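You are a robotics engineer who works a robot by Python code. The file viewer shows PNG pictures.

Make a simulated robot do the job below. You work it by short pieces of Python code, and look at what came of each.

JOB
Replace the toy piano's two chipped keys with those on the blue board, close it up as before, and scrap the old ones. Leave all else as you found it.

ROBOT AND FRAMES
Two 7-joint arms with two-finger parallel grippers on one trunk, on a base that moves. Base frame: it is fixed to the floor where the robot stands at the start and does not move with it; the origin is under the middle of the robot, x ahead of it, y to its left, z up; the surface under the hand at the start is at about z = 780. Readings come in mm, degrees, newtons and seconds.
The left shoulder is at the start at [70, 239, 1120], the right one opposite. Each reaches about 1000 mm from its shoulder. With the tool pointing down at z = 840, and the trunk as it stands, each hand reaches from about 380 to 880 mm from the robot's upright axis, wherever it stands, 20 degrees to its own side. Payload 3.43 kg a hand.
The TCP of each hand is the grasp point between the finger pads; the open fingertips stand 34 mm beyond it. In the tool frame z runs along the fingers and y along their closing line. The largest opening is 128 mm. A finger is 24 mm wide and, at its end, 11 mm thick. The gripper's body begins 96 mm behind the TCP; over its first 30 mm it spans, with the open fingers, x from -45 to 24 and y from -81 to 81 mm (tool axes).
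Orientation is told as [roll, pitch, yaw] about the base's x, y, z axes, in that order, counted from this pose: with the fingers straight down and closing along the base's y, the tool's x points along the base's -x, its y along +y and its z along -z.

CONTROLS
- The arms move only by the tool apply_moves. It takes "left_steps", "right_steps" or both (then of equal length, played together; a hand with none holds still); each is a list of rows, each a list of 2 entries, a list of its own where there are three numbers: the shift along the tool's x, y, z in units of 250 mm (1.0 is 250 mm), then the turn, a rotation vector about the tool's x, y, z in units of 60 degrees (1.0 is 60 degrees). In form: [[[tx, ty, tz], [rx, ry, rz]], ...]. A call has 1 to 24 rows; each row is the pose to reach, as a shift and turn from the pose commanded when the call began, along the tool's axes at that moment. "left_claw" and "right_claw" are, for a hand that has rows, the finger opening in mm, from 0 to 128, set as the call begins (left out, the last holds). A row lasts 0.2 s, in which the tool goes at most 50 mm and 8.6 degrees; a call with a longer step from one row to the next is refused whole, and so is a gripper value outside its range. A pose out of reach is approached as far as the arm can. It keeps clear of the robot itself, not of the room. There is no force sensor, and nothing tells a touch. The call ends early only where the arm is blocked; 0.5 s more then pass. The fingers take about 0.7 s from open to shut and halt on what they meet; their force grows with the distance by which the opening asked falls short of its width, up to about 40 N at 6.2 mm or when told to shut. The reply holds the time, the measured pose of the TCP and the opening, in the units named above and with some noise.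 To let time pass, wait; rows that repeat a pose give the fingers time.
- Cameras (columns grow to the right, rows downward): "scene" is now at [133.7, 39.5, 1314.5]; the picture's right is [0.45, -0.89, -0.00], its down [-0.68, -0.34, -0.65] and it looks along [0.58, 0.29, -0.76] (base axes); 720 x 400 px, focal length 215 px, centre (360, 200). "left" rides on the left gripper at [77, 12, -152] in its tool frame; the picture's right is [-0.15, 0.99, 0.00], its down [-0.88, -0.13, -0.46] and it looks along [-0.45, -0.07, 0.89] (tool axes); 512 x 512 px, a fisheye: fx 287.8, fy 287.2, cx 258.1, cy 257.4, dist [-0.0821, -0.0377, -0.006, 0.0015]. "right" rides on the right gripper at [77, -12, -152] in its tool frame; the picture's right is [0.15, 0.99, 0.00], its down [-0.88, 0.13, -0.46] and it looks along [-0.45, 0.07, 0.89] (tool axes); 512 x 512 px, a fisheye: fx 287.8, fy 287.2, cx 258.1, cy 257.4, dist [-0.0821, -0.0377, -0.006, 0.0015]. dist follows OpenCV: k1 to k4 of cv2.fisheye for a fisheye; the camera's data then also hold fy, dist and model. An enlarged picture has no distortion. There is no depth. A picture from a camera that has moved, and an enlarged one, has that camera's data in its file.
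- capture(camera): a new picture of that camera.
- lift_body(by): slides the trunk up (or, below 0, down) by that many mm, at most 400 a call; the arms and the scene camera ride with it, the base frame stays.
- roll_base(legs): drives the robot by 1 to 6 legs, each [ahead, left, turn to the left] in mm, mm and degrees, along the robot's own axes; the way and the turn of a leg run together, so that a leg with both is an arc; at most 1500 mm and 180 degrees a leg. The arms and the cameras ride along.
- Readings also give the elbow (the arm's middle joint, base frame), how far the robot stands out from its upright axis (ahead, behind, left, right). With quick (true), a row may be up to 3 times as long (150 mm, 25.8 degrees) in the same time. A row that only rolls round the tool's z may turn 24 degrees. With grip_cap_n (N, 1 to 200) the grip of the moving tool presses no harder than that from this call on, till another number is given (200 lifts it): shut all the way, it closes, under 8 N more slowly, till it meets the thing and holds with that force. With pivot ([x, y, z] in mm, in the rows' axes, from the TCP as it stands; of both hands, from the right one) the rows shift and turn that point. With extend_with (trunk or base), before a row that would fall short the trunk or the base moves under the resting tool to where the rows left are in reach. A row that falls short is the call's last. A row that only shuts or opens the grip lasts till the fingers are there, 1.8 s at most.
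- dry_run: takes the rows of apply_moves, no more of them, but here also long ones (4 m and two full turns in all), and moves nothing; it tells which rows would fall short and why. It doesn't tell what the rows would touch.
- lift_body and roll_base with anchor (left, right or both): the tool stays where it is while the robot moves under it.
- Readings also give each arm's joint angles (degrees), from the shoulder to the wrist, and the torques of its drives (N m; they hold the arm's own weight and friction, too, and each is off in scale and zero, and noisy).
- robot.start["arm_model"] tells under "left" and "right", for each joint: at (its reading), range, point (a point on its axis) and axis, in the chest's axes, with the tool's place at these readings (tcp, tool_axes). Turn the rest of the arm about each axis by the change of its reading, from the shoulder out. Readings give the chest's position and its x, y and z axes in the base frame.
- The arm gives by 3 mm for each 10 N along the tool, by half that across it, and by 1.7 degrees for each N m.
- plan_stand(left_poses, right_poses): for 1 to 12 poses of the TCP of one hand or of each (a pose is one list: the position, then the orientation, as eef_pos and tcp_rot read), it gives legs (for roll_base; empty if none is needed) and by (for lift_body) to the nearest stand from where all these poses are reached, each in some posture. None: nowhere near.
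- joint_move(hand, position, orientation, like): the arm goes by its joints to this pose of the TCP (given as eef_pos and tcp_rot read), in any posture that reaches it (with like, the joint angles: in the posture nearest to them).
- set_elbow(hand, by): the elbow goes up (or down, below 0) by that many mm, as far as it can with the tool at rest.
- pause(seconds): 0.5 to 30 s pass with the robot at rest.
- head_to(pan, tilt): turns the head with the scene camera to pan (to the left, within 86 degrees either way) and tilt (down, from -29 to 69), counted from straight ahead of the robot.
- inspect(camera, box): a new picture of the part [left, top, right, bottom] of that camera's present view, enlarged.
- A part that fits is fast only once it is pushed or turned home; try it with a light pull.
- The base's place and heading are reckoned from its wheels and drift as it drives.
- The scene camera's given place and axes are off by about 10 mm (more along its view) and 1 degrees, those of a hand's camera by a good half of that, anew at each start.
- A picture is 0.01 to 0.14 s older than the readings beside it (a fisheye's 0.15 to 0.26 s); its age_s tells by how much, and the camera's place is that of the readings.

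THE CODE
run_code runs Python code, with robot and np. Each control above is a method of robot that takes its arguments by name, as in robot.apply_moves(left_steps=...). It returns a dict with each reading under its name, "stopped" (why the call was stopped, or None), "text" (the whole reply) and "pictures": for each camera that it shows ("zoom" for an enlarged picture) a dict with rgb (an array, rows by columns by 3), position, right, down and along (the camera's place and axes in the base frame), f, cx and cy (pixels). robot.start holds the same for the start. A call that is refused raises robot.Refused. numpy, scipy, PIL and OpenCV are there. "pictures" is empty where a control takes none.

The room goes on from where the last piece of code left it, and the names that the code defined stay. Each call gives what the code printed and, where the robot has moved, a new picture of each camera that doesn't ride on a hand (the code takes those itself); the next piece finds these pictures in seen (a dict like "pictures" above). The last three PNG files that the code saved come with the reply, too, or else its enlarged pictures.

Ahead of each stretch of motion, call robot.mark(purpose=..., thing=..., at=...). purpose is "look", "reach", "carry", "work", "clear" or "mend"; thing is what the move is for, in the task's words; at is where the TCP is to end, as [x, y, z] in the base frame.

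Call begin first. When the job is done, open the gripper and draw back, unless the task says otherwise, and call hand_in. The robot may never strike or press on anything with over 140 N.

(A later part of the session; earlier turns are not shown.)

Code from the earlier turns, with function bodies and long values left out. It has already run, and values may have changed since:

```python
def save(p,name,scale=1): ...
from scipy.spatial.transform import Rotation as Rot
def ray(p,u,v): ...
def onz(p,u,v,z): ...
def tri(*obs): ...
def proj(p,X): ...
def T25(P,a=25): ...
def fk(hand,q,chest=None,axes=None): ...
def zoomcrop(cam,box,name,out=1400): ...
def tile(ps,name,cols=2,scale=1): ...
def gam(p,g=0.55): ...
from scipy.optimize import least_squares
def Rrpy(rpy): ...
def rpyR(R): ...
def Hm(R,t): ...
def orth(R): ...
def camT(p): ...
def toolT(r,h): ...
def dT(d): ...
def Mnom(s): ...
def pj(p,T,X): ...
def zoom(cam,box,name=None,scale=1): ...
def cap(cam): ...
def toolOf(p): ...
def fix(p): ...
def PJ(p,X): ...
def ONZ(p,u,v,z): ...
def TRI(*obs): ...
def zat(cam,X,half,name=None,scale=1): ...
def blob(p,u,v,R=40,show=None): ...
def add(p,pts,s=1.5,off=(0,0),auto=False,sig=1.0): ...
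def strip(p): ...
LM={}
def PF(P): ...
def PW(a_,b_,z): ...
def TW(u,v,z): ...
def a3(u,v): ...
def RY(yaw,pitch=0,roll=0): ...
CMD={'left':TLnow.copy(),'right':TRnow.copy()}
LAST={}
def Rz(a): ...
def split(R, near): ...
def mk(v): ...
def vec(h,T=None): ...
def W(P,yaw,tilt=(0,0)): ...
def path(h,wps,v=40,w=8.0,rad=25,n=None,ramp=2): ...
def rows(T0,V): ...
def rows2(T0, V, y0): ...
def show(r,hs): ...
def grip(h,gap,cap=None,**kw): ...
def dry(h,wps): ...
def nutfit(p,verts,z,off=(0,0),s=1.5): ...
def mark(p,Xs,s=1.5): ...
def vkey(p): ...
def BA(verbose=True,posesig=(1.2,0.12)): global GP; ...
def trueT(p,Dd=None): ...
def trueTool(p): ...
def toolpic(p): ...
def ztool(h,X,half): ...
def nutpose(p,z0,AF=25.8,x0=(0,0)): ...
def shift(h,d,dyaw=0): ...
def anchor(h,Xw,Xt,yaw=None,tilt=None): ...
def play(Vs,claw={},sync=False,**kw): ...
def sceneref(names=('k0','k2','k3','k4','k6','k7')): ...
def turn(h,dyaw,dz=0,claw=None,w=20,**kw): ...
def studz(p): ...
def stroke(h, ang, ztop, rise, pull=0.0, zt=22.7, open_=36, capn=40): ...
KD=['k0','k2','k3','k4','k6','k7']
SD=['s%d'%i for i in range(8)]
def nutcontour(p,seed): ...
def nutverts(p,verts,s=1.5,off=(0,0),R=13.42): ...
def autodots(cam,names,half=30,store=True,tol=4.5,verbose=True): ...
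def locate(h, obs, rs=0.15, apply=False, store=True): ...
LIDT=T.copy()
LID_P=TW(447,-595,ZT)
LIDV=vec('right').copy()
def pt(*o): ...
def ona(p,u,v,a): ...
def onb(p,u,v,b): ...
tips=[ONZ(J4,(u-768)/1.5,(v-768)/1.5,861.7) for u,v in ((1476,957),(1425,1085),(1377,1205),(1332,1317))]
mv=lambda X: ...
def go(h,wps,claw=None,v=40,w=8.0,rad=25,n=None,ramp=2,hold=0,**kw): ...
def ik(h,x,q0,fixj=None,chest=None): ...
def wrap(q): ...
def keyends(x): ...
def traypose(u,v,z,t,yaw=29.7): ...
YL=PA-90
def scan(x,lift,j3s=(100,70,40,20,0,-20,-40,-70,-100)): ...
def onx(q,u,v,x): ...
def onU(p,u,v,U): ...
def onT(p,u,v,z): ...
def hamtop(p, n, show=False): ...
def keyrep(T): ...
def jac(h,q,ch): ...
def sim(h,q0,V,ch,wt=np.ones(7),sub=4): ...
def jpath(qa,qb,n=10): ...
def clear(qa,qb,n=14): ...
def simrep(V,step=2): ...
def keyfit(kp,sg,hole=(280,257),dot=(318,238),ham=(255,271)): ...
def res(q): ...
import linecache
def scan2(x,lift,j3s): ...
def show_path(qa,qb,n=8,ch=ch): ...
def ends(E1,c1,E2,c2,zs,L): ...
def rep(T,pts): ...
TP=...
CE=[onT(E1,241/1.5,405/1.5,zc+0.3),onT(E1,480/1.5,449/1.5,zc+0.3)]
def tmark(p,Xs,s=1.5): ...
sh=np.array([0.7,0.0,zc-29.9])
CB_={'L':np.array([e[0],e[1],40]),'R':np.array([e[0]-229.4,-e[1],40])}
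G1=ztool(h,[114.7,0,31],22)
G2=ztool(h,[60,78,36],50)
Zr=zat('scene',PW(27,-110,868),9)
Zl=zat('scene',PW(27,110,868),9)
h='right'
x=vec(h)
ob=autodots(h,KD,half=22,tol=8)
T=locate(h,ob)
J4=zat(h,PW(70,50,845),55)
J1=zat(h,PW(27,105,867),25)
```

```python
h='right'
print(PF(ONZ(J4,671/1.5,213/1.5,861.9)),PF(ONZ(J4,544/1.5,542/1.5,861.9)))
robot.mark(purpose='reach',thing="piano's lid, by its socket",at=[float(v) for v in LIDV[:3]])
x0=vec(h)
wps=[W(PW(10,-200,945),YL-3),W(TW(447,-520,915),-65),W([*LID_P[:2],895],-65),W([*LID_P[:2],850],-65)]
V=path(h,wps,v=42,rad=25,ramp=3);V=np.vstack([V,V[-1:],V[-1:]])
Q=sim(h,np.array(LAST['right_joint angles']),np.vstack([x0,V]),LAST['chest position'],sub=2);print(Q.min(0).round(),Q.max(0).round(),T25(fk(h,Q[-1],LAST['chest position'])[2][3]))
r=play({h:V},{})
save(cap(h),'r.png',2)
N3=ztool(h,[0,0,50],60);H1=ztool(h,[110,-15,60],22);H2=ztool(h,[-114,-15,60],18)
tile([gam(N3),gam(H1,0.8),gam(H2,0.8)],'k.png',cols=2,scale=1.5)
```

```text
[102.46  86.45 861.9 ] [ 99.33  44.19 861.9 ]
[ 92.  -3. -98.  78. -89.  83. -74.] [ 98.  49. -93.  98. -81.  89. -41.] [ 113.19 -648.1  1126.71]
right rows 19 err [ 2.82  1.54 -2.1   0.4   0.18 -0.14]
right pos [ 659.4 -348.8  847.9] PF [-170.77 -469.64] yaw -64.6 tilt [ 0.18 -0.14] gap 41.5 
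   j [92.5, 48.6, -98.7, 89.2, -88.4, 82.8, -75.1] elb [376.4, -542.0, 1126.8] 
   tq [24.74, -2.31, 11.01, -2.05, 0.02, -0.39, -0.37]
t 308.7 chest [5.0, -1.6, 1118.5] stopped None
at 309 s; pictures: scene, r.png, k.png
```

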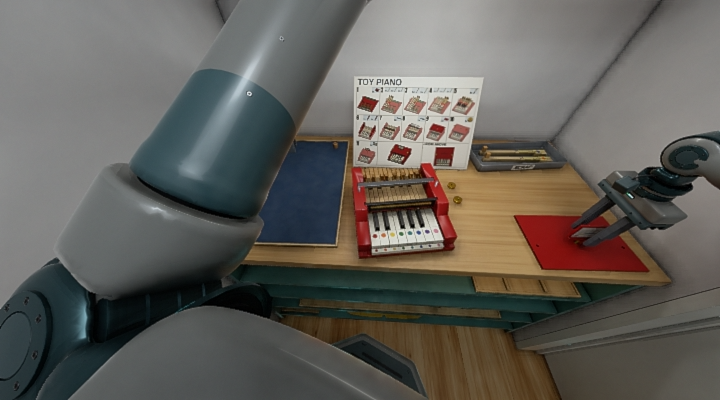

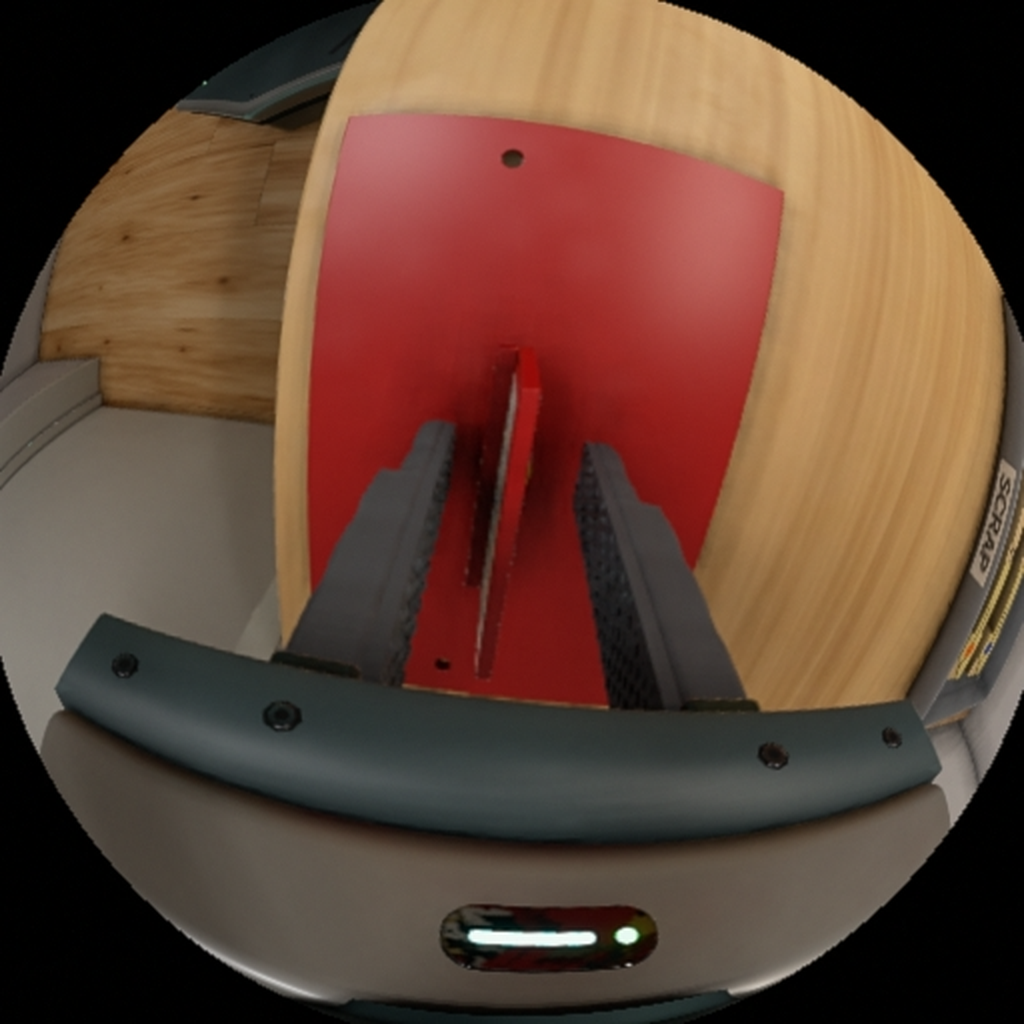

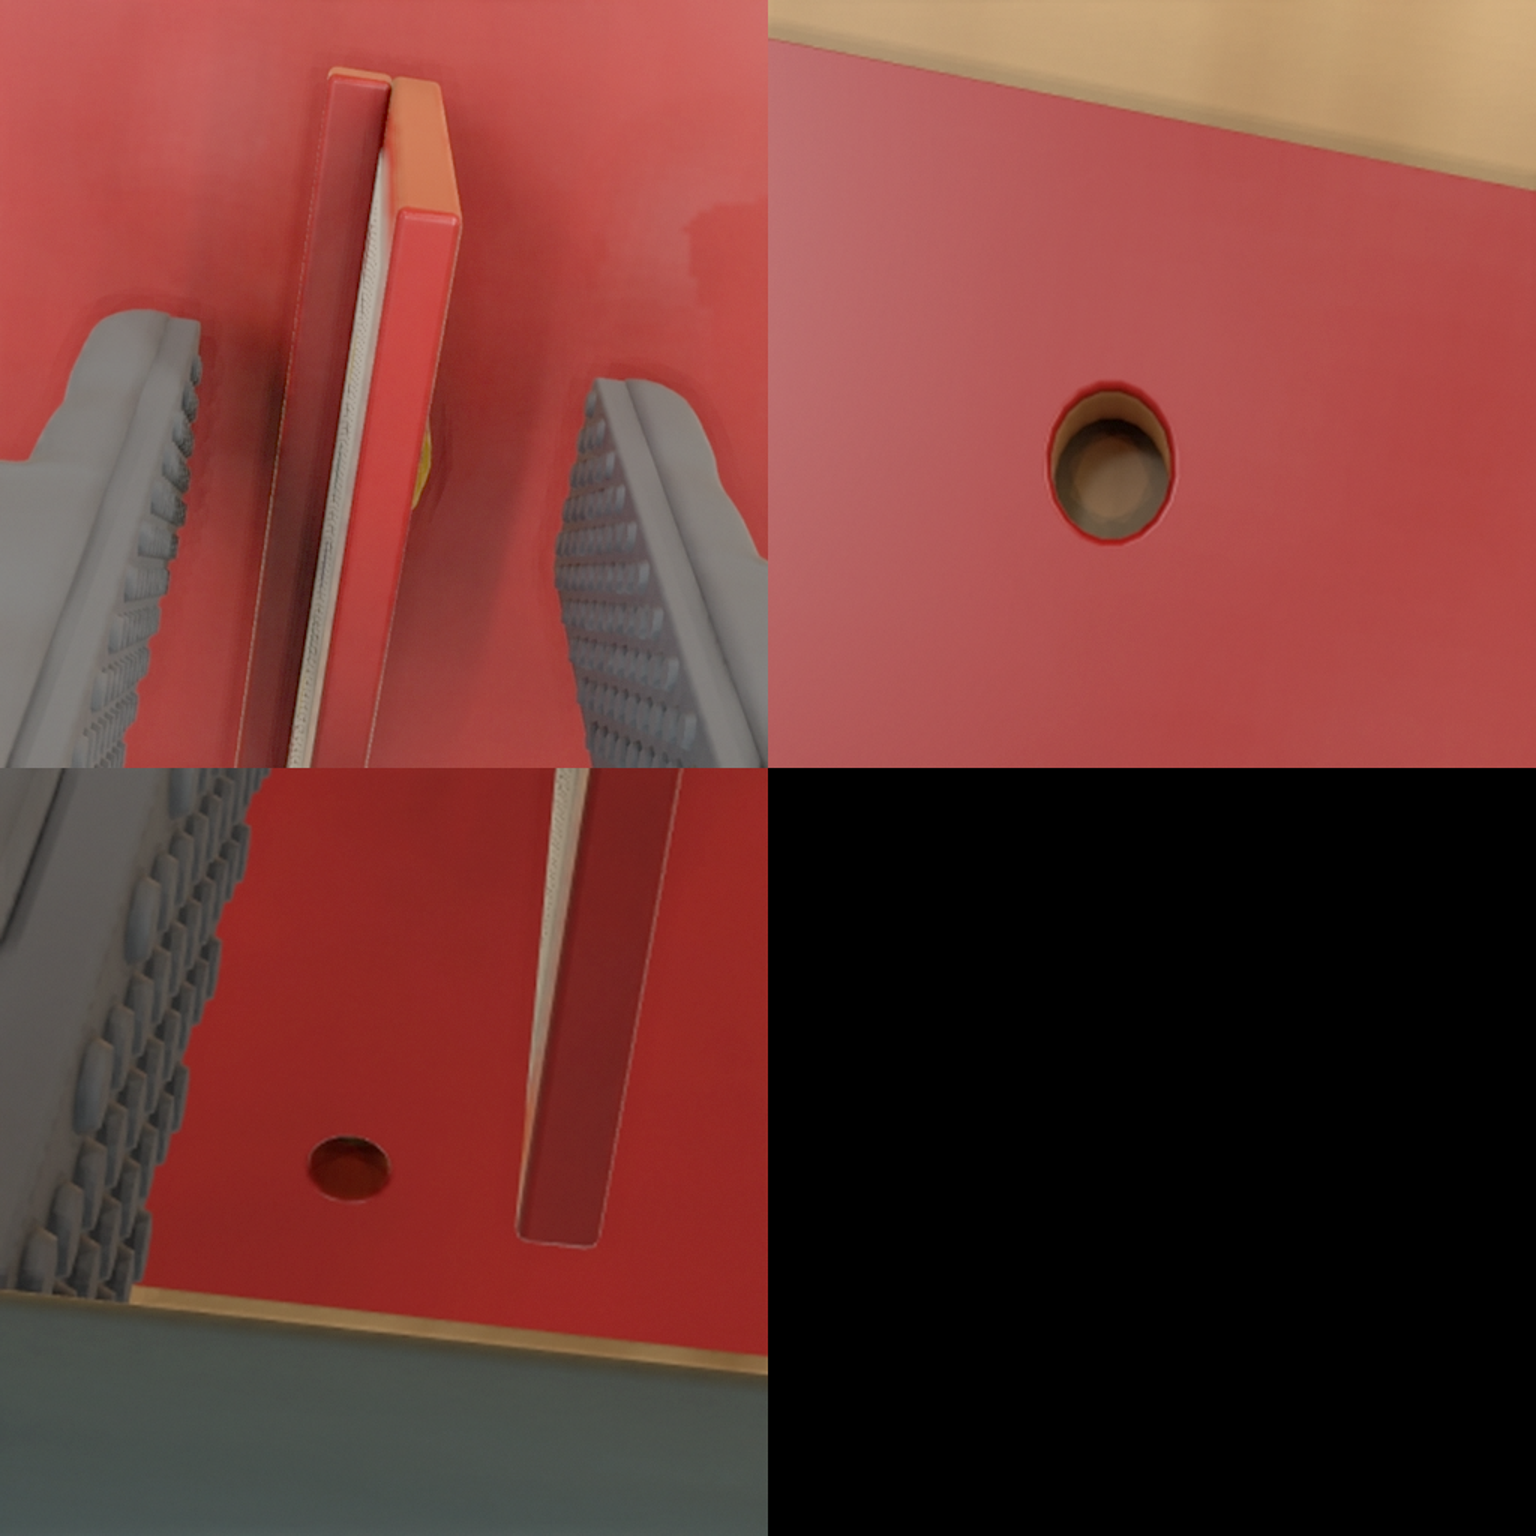

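```python
h='right'
def lidfit(H1,c1,H2,c2,z0):
    from scipy.optimize import brentq
    f=lambda z:np.linalg.norm(onT(H1,*c1,z)-onT(H2,*c2,z))-224.5
    z=brentq(f,z0-15,z0+15);A,B=onT(H1,*c1,z),onT(H2,*c2,z);d=A-B;ang=np.degrees(np.arctan2(d[1],d[0]))
    S=(A+B)/2+14.9*np.array([-d[1],d[0],0])/224.5
    print('z',round(z,2),A.round(2),B.round(2),'ang',round(ang,2),'socket',S.round(2));return A,B,S,ang
A,B,S,ang=lidfit(H1,((1113-768)/1.5,463/1.5),H2,(349/1.5,(1169-768)/1.5),60)
print((np.linalg.inv(LIDT)@np.r_[PW(0,112.25,876.3),1])[:3],(np.linalg.inv(LIDT)@np.r_[PW(0,-112.25,876.3),1])[:3])
```

```text
z 59.3 [107.76 -17.07  59.3 ] [-116.74  -18.3    59.3 ] ang 0.31 socket [-4.57 -2.78 59.3 ]
[109.79 -17.44  35.26] [-114.71  -17.47   35.26]
at 309 s; pictures: none, as the robot has not moved
```

```python
for z in (40,45,50,55): print(z,onT(N3,432/1.5,460/1.5,z).round(2))
for n in ('stFL','stBL','stFR','stBR'): print(n,PF(LM[n]).round(2))
zt=59.3-(953.7-876.3)
for u,v in ((399,208),(462,214)): print((onT(N3,u/1.5,v/1.5,zt)-S).round(2))
for u,v in ((516,1243-768),(599,1250-768)): print((onT(H2,u/1.5,v/1.5,zt)-S).round(2))
zoomcrop('scene',[555,205,645,255],'s.png')
```

```text
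40 [-2.77  6.11 40.  ]
45 [-4.79  6.55 45.  ]
50 [-6.81  6.99 50.  ]
55 [-8.84  7.43 55.  ]
stFL [ 12.76  44.57 953.78]
stBL [ 17.36  44.6  953.65]
stFR [ 12.89 -44.49 953.51]
stBR [ 17.25 -44.55 953.67]
[ 44.88  -1.83 -77.4 ]
[ 45.12   2.87 -77.4 ]
[-44.85  -2.22 -77.4 ]
[-44.66   2.68 -77.4 ]
at 309 s; pictures: s.png
```

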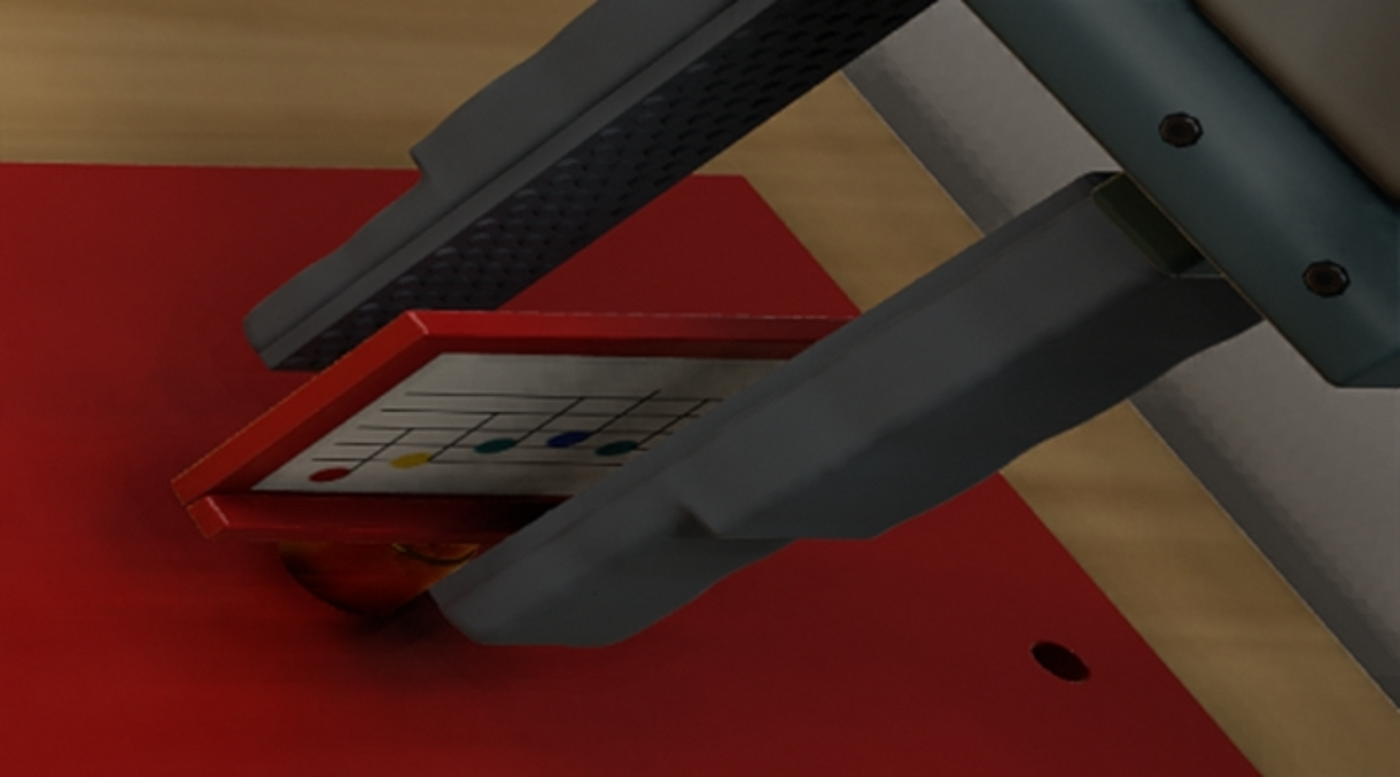

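```python
h='right'
Pg=(CMD[h]@np.array([-4.5,-2.6,59.3-35.8,1]))[:3];print(Pg)
r=go(h,[W(Pg,-65.3)],v=10,hold=2)
H1=ztool(h,[112.25,-14.9,35.5],22);H2=ztool(h,[-112.25,-14.9,35.5],18);N3=ztool(h,[0,0,25],75)
tile([tmark(H1,[[112.25,-14.9,35.5]]),tmark(H2,[[-112.25,-14.9,35.5]]),tmark(N3,[[45,2.5,35.5-77.4],[45,-2.2,35.5-77.4]])],'k.png',cols=2)
```

```text
[ 656.12 -355.52  826.5 ]
right rows 7 err [ 2.08  3.02 -0.6   0.2   0.27 -0.1 ]
right pos [ 658.2 -352.5  825.9] PF [-173.76 -472.14] yaw -65.1 tilt [ 0.27 -0.1 ] gap 41.5 
   j [90.8, 48.7, -100.0, 88.6, -89.3, 80.2, -75.2] elb [375.9, -538.2, 1118.7] 
   tq [25.0, -0.42, 10.91, -1.83, -0.02, -0.44, -0.36]
t 310.2 chest [4.2, -0.3, 1120.4] stopped None
at 310 s; pictures: scene, k.png
```

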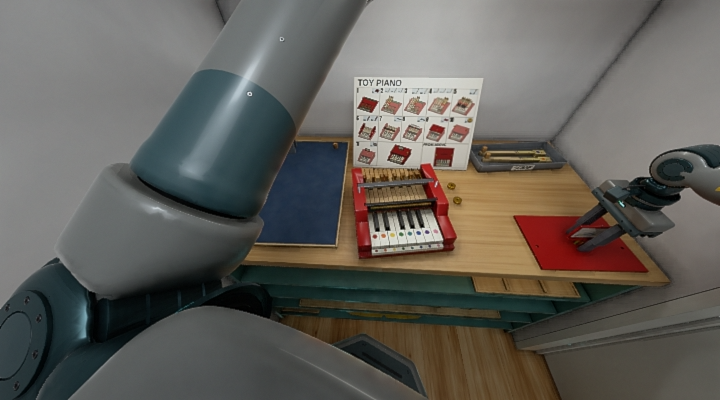

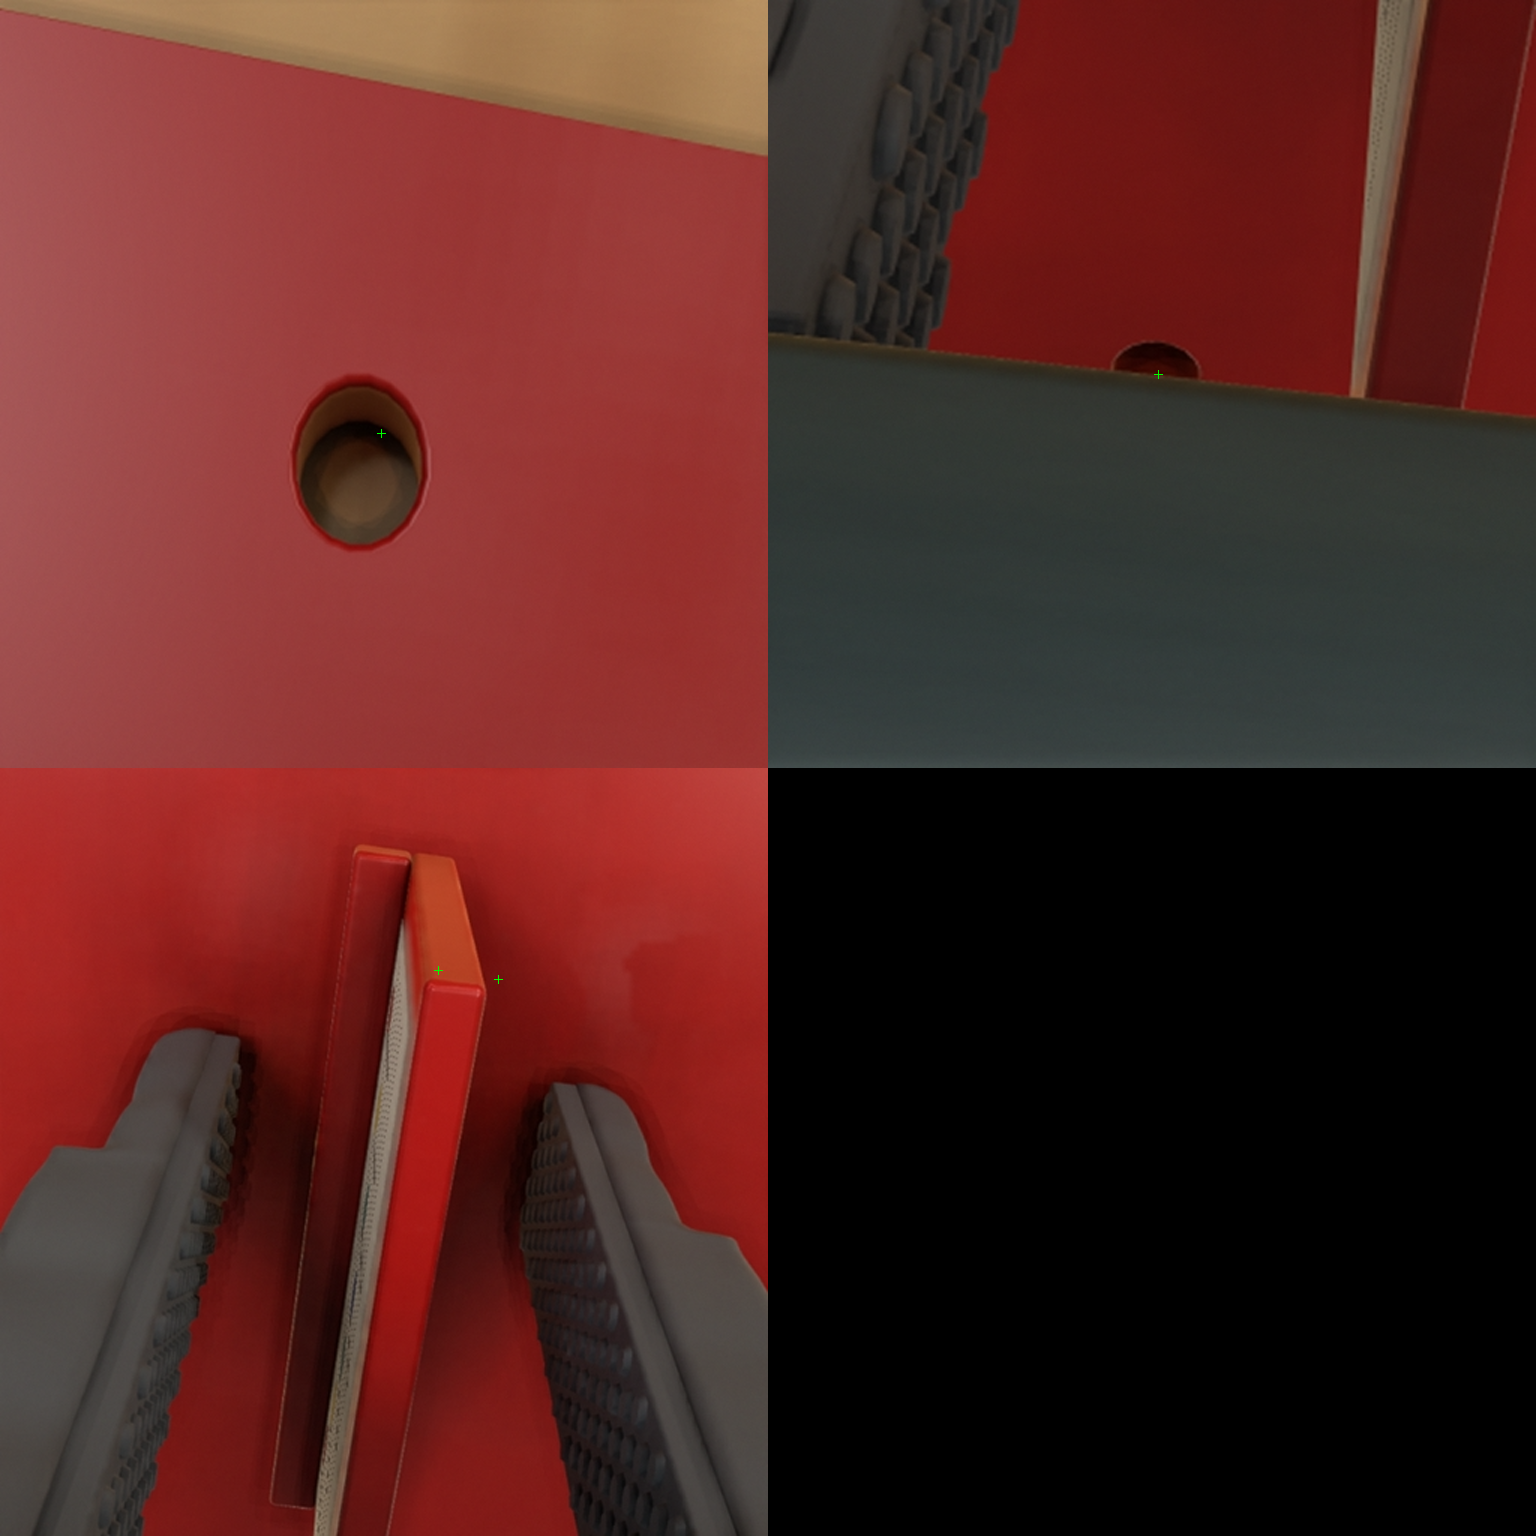

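```python
h='right'
A,B,S,ang=lidfit(H1,(360/1.5,463/1.5),H2,((1156-768)/1.5,377/1.5),36)
assert 34.5<S[2]<37.5
Pg=(CMD[h]@np.array([0,S[1],S[2]-35.6,1]))[:3]
r=play({h:W(Pg,-65.3)[None]},{h:0},grip_cap_n=25,quiet=True)
if r['right_finger_gap']>19.5: r=grip(h,0,quiet=True)
print(r['right_finger_gap'])
H1a=ztool(h,[112.25,-14.9,35.5],22);H2a=ztool(h,[-112.25,-14.9,35.5],18)
robot.mark(purpose='carry',thing='lid with the music stand onto the studs',at=[float(v) for v in PW(14.9,0,911.6)])
x=vec(h);x[2]+=25
r=go(h,[x],v=9,hold=2)
H1=ztool(h,[112.25,-14.9,35.5],22);H2=ztool(h,[-112.25,-14.9,35.5],18)
tile([tmark(H1a,[[112.25,-14.9,35.5]]),tmark(H2a,[[-112.25,-14.9,35.5]]),tmark(H1,[[112.25,-14.9,35.5]]),tmark(H2,[[-112.25,-14.9,35.5]])],'k.png',cols=2)
```

```text
z 36.52 [110.9  -16.01  36.52] [-113.59  -15.1    36.52] ang -0.23 socket [-1.28 -0.65 36.52]
17.7
right rows 7 err [-0.03  2.69 -1.48  0.4   0.18  0.08]
right pos [ 655.5 -353.1  849.1] PF [-176.36 -471.22] yaw -64.9 tilt [0.18 0.08] gap 17.7 
   j [92.5, 49.0, -99.0, 89.2, -88.3, 82.7, -75.0] elb [376.9, -541.1, 1129.0] 
   tq [27.03, -1.43, 12.19, -2.0, 0.11, -0.24, -0.4]
t 312.9 chest [4.4, -0.4, 1120.4] stopped None
at 313 s; pictures: scene, k.png
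```

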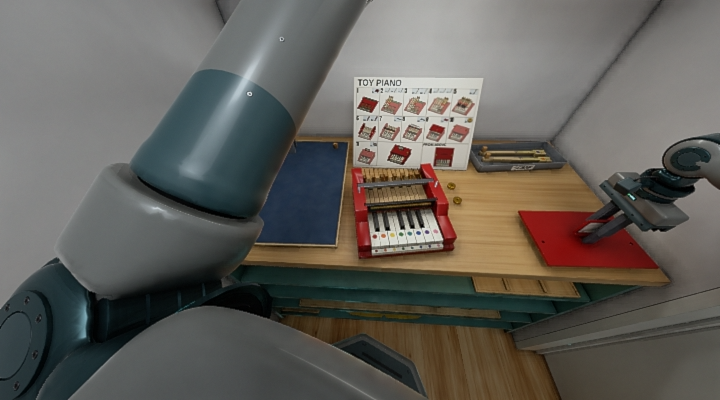

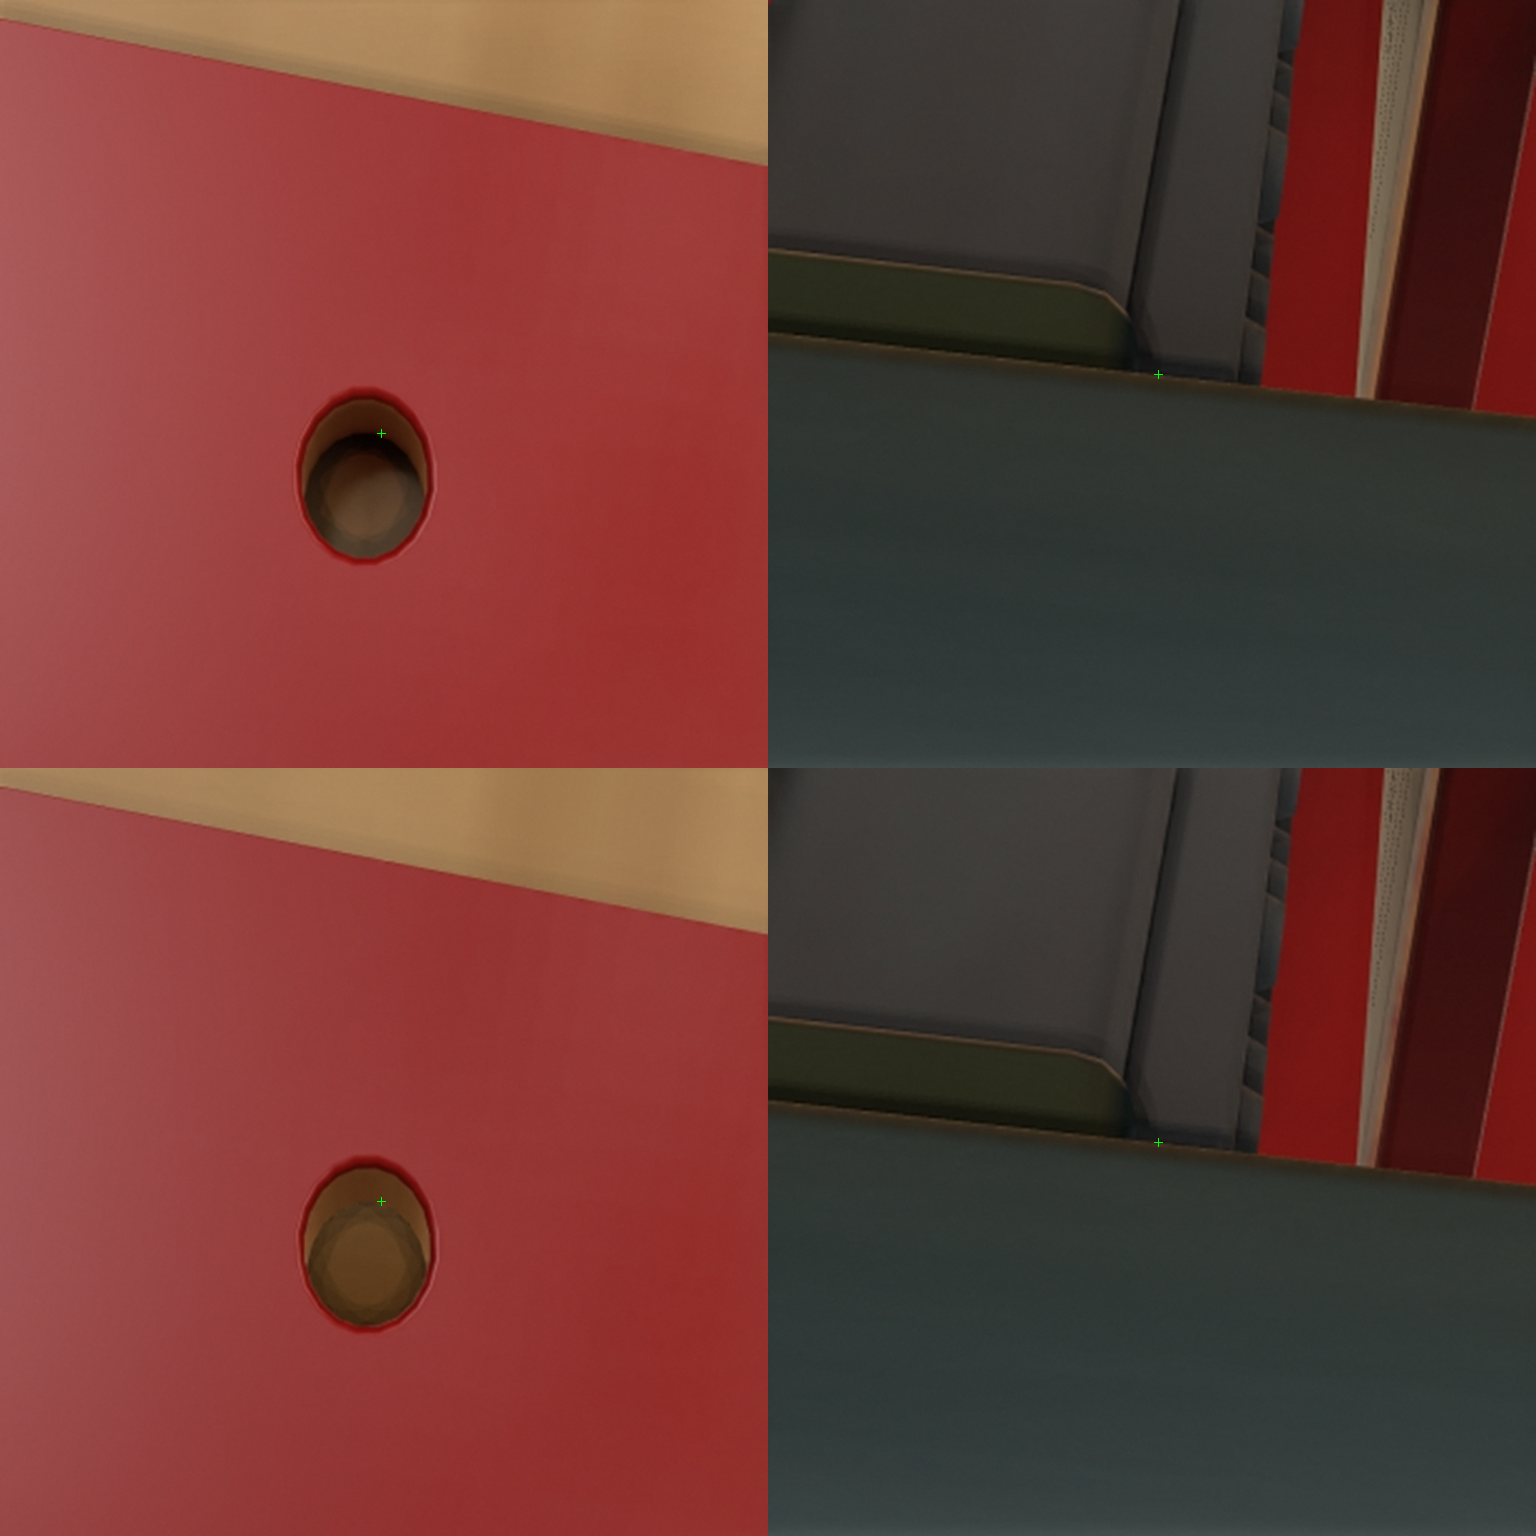

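```python
h='right'
x0=vec(h)
wps=[W(x0[:3]+[0,0,45],-65),W(PW(0,-260,956),YL-3),W(PW(15.3,1,956),YL),W(PW(15.3,1,938),YL)]
r=go(h,wps,v=32,rad=28,ramp=3,hold=2)
ob=autodots(h,KD,half=22,tol=8);T=locate(h,ob)
H1=ztool(h,[112.25,-14.9,35.5],22);C1=ztool(h,[128,-80,35.5],22);C2=ztool(h,[128,91,35.5],22)
tile([mark(H1,[LM['stL']]),mark(C1,[]),mark(C2,[])],'k.png',cols=2)
Zs=zoomcrop('scene',[340,140,470,215],'s.png')
for n in ('lFL','lBL','lFR','lBR'): print(n,PF(LM[n]).round(2))
```

```text
right rows 24 err [-0.88  5.2  -1.6   0.22  0.14 -0.03]
right pos [566.2 154.  936.4] PF [17.32  5.87] yaw -57.7 tilt [ 0.14 -0.03] gap 17.7 
   j [99.4, -3.8, -93.8, 80.1, -80.3, 87.1, -38.8] elb [490.6, -181.0, 1188.0] 
   tq [28.15, 0.84, 11.42, -3.21, 0.02, -0.44, -0.39]
t 318.0 chest [5.3, 2.4, 1118.0] stopped None
k0 1.08; k2 1.08; k3 1.08; k4 1.08; k6 1.08; k7 1.09; 
located [ 16.29   5.09 935.49] [-57.84   0.12  -0.01] minus cmd (piano axes) [ 0.99  4.09 -2.51] [ 0.08  0.12 -0.01] res 0.04
lFL [-64.75 129.52 876.19]
lBL [104.26 129.59 875.9 ]
lFR [ -64.29 -129.64  875.86]
lBR [ 104.77 -129.22  875.6 ]
at 318 s; pictures: scene, k.png, s.png
```

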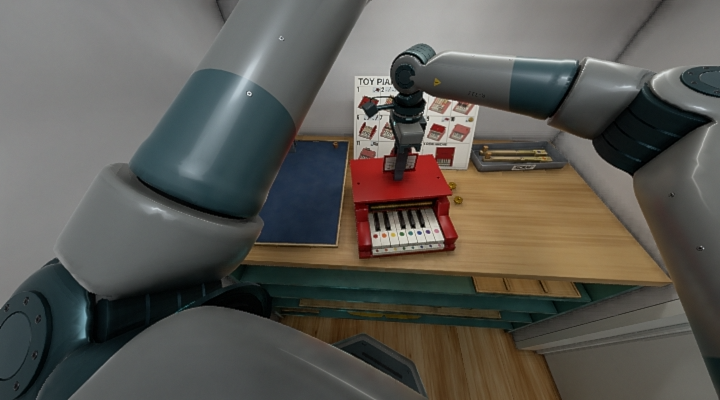

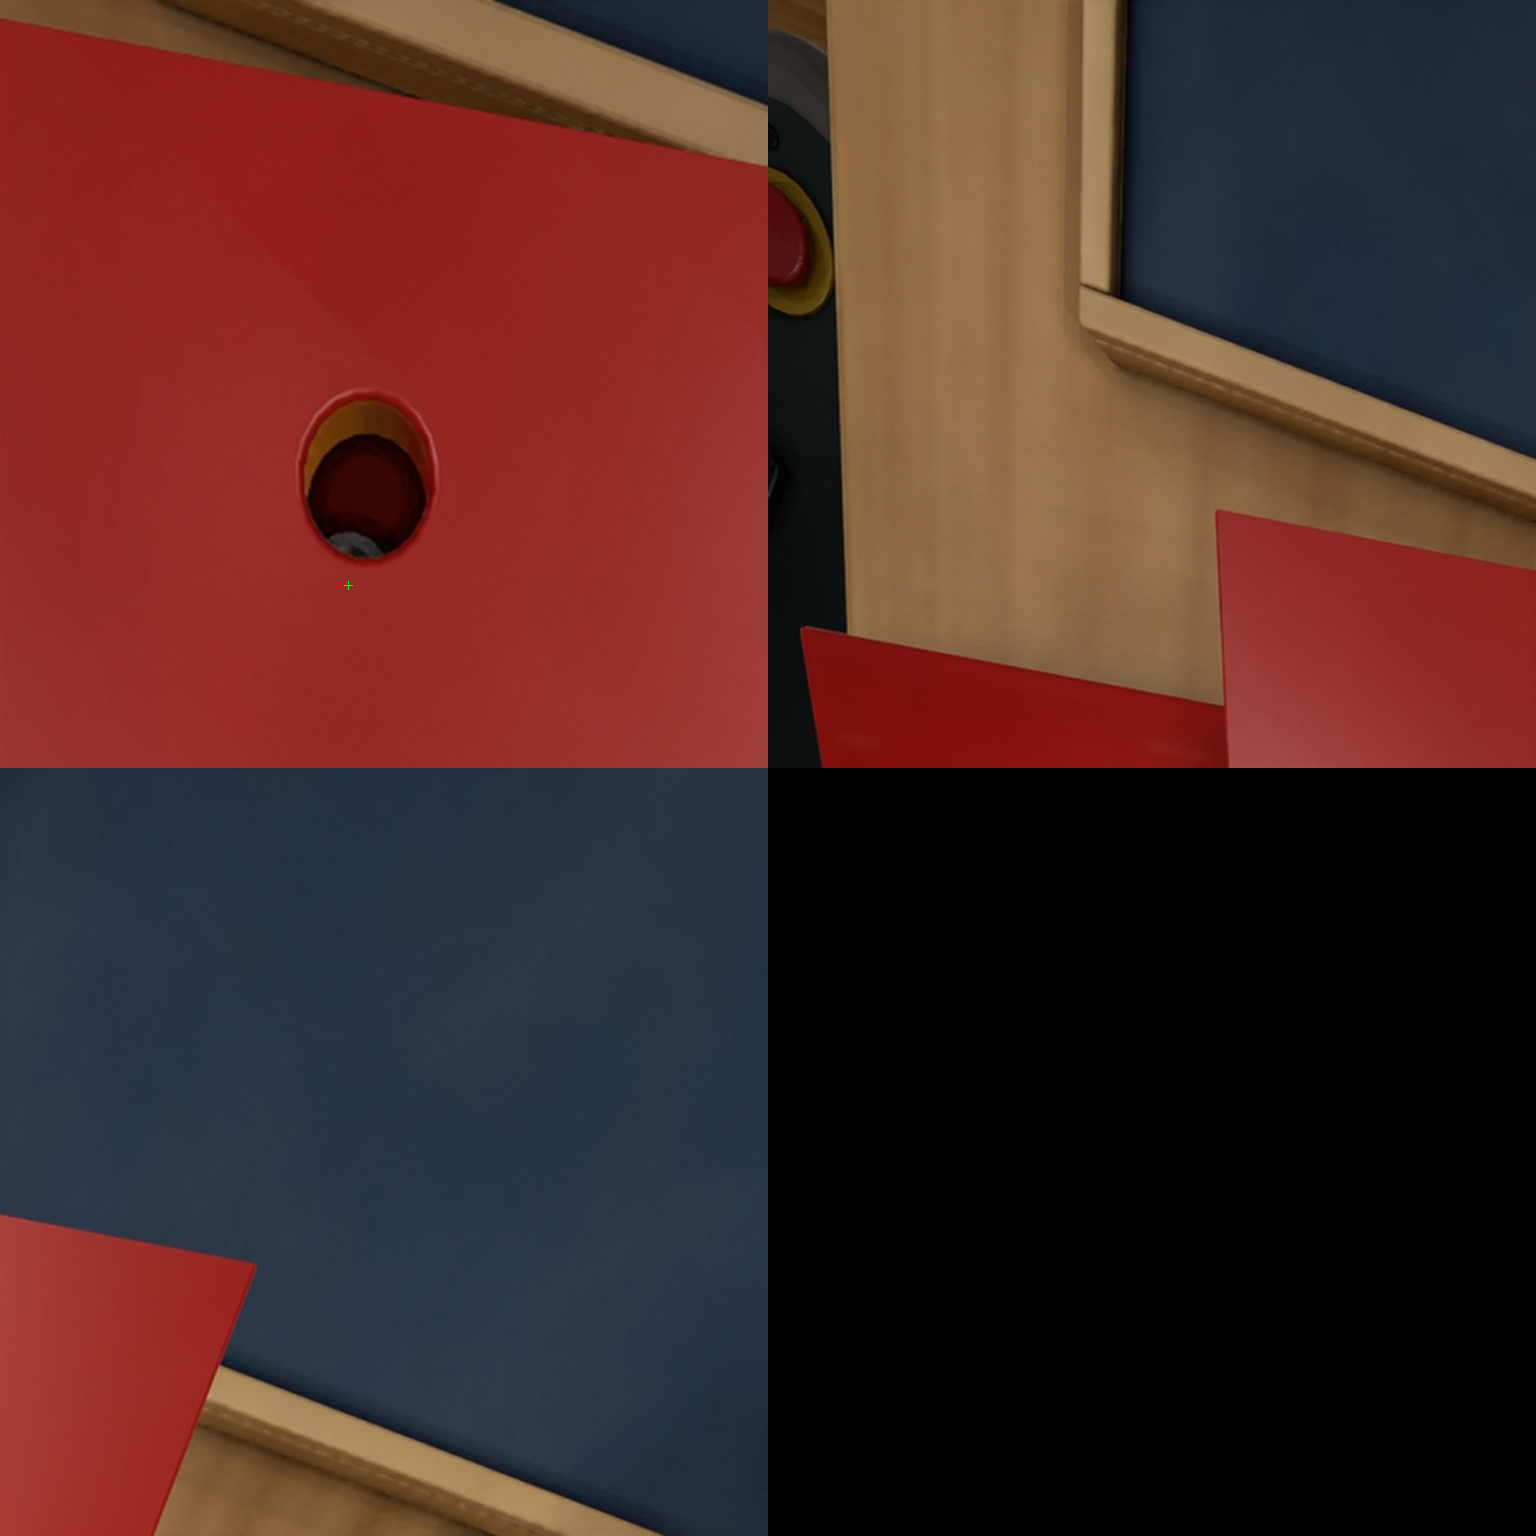

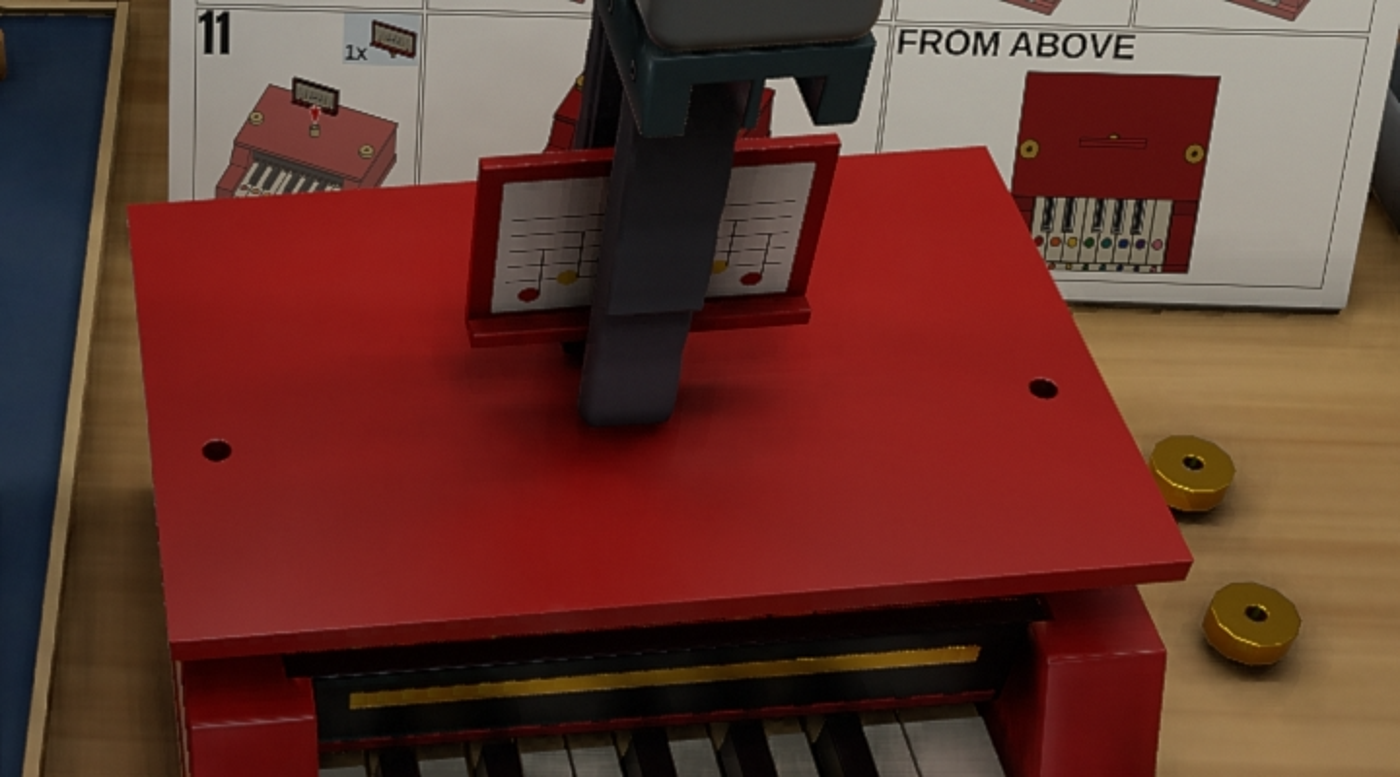

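```python
h='right'
def res(x):
    Tl=dT(np.r_[x[:3],x[3:]]) if False else Hm(Rot.from_rotvec(np.radians(x[3:])).as_matrix(),x[:3])
    o=[]
    for p,uv,X in ((H1,(368,475),[112.25,0,0]),(C1,(1217-768,510),[129.55,-64.5,0]),(C2,(256,1264-768),[129.55,104.5,0])):
        Xt=(Tl@np.r_[X,1])[:3];o+=list((proj(toolpic(p),Xt)-np.array(uv)/1.5)*np.linalg.norm(Xt-[77,-12,-152])/p['f']/0.15)
    return np.r_[o,x[3]/0.3,x[4]/0.3]
s_=least_squares(res,[-1.5,-15,35.6,0,0,0]);print(s_.x.round(2),s_.fun.round(1))
Tl=Hm(Rot.from_rotvec(np.radians(s_.x[3:])).as_matrix(),s_.x[:3])
LD_={'L':(Tl@[112.25,0,7.6,1])[:3],'R':(Tl@[-112.25,0,7.6,1])[:3]};print(LD_)
rep(T,LD_)
print(sceneref().T)
ob_s=autodots('scene',KD+SD,verbose=False,store=False)
ZL=zat('scene',PW(0,112,900),6);ZR=zat('scene',PW(0,-112,900),6)
Xs=[(T@Tl@[sg*112.25,0,0,1])[:3] for sg in (1,-1)]
tile([mark(ZL,Xs,1),mark(ZR,Xs,1)],'s.png')
print([ (ONZ(o[0],o[1],o[2],LM[o[3]][2])-LM[o[3]]).round(2) for o in ob_s])
print(PF(LM['stL']),PF(LM['stR']))
```

```text
[ -2.11 -15.14  35.6    0.11  -0.07  -0.17] [-0.5  1.1  0.4 -0.5  0.  -0.4  0.4 -0.2]
{'L': array([110.13, -15.48,  43.34]), 'R': array([-114.37,  -14.83,   43.07])}
   L [  0.72 115.27 892.31]
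   R [   1.67 -109.22  892.21]
[[ 0.05  0.03  0.04  0.   -0.03  0.  ]
 [ 0.08  0.07  0.04  0.08  0.11  0.1 ]]
[array([-0.03,  0.11,  0.  ]), array([-0.05,  0.06,  0.  ]), array([-0.04,  0.08,  0.  ]), array([-0.07,  0.05,  0.  ]), array([-0.12,  0.06,  0.  ]), array([-0.06,  0.07,  0.  ]), array([-0.04,  0.06,  0.  ]), array([0.12, 0.12, 0.  ]), array([0.17, 0.16, 0.  ]), array([-0.12, -0.1 ,  0.  ]), array([0.23, 0.21, 0.  ]), array([-0.17, -0.09,  0.  ])]
[  0.03 112.18 887.43] [   0.06 -112.28  887.4 ]
at 318 s; pictures: s.png
```

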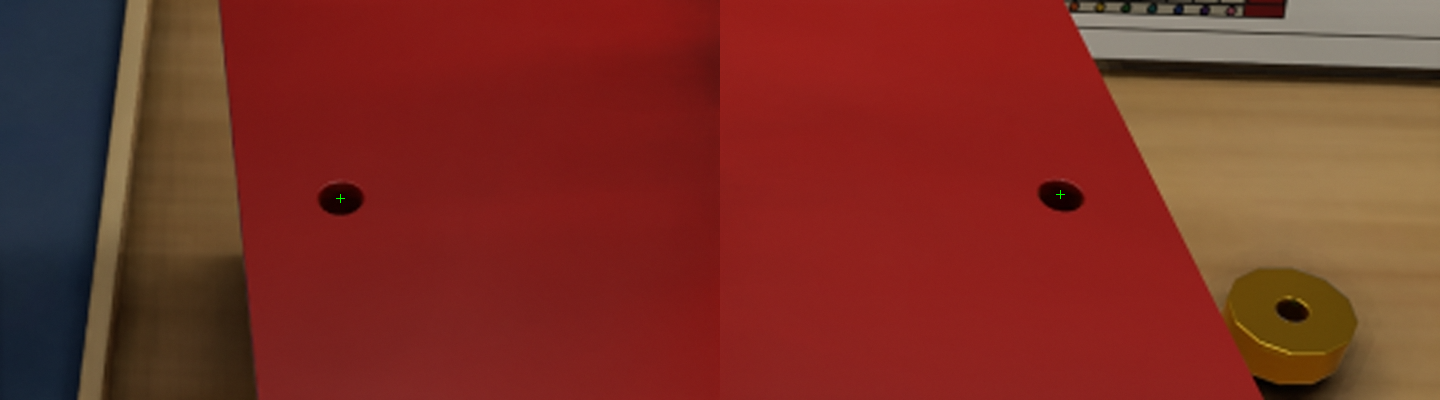

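```python
h='right'
def align(T,pts,aL,aR,bmid,dz,L):
    L_=PF((T@np.r_[pts['L'],1])[:3]);R_=PF((T@np.r_[pts['R'],1])[:3])
    da=(aL+aR)/2-(L_[0]+R_[0])/2;db=bmid-(L_[1]+R_[1])/2;dyaw=np.degrees(((L_[0]-aL)-(R_[0]-aR))/L);print('corr',round(da,2),round(db,2),round(dyaw,2))
    x=vec(h);x[:3]=PW(*(PF(x[:3])+[da,db,dz]));x[3]+=dyaw;return x
r=go(h,[align(T,LD_,0.03,0.06,-0.05,-2.6,224.5)],v=3,w=1,hold=2)
ob=autodots(h,KD,half=22,tol=8);T=locate(h,ob);rep(T,LD_)
H1=ztool(h,[112.25,-14.9,35.5],22)
ZL=zat('scene',PW(0,112,900),6);ZR=zat('scene',PW(0,-112,900),6)
Xs=[(T@Tl@[sg*112.25,0,0,1])[:3] for sg in (1,-1)]
tile([mark(ZL,Xs,1),mark(ZR,Xs,1),mark(H1,[LM['stL']],1)],'s.png')
```

```text
corr -1.15 -3.07 -0.24
right rows 5 err [-0.74  4.02 -1.4   0.45  0.14 -0.03]
right pos [567.  149.6 934. ] PF [15.66  1.72] yaw -57.7 tilt [ 0.14 -0.03] gap 17.7 
   j [99.3, -3.0, -93.9, 81.0, -80.5, 86.9, -38.7] elb [493.6, -183.5, 1184.4] 
   tq [28.8, 1.24, 11.58, -3.23, 0.09, -0.31, -0.41]
t 320.0 chest [5.4, 2.2, 1118.0] stopped None
k0 1.07; k2 1.07; k3 1.08; k4 1.08; k6 1.08; k7 1.09; 
located [ 13.89   1.04 933.91] [-57.86   0.19  -0.16] minus cmd (piano axes) [-0.26  3.12 -1.49] [ 0.29  0.19 -0.16] res 0.03
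   L [ -1.52 111.22 890.66]
   R [  -0.65 -113.28  890.63]
at 320 s; pictures: scene, s.png
```

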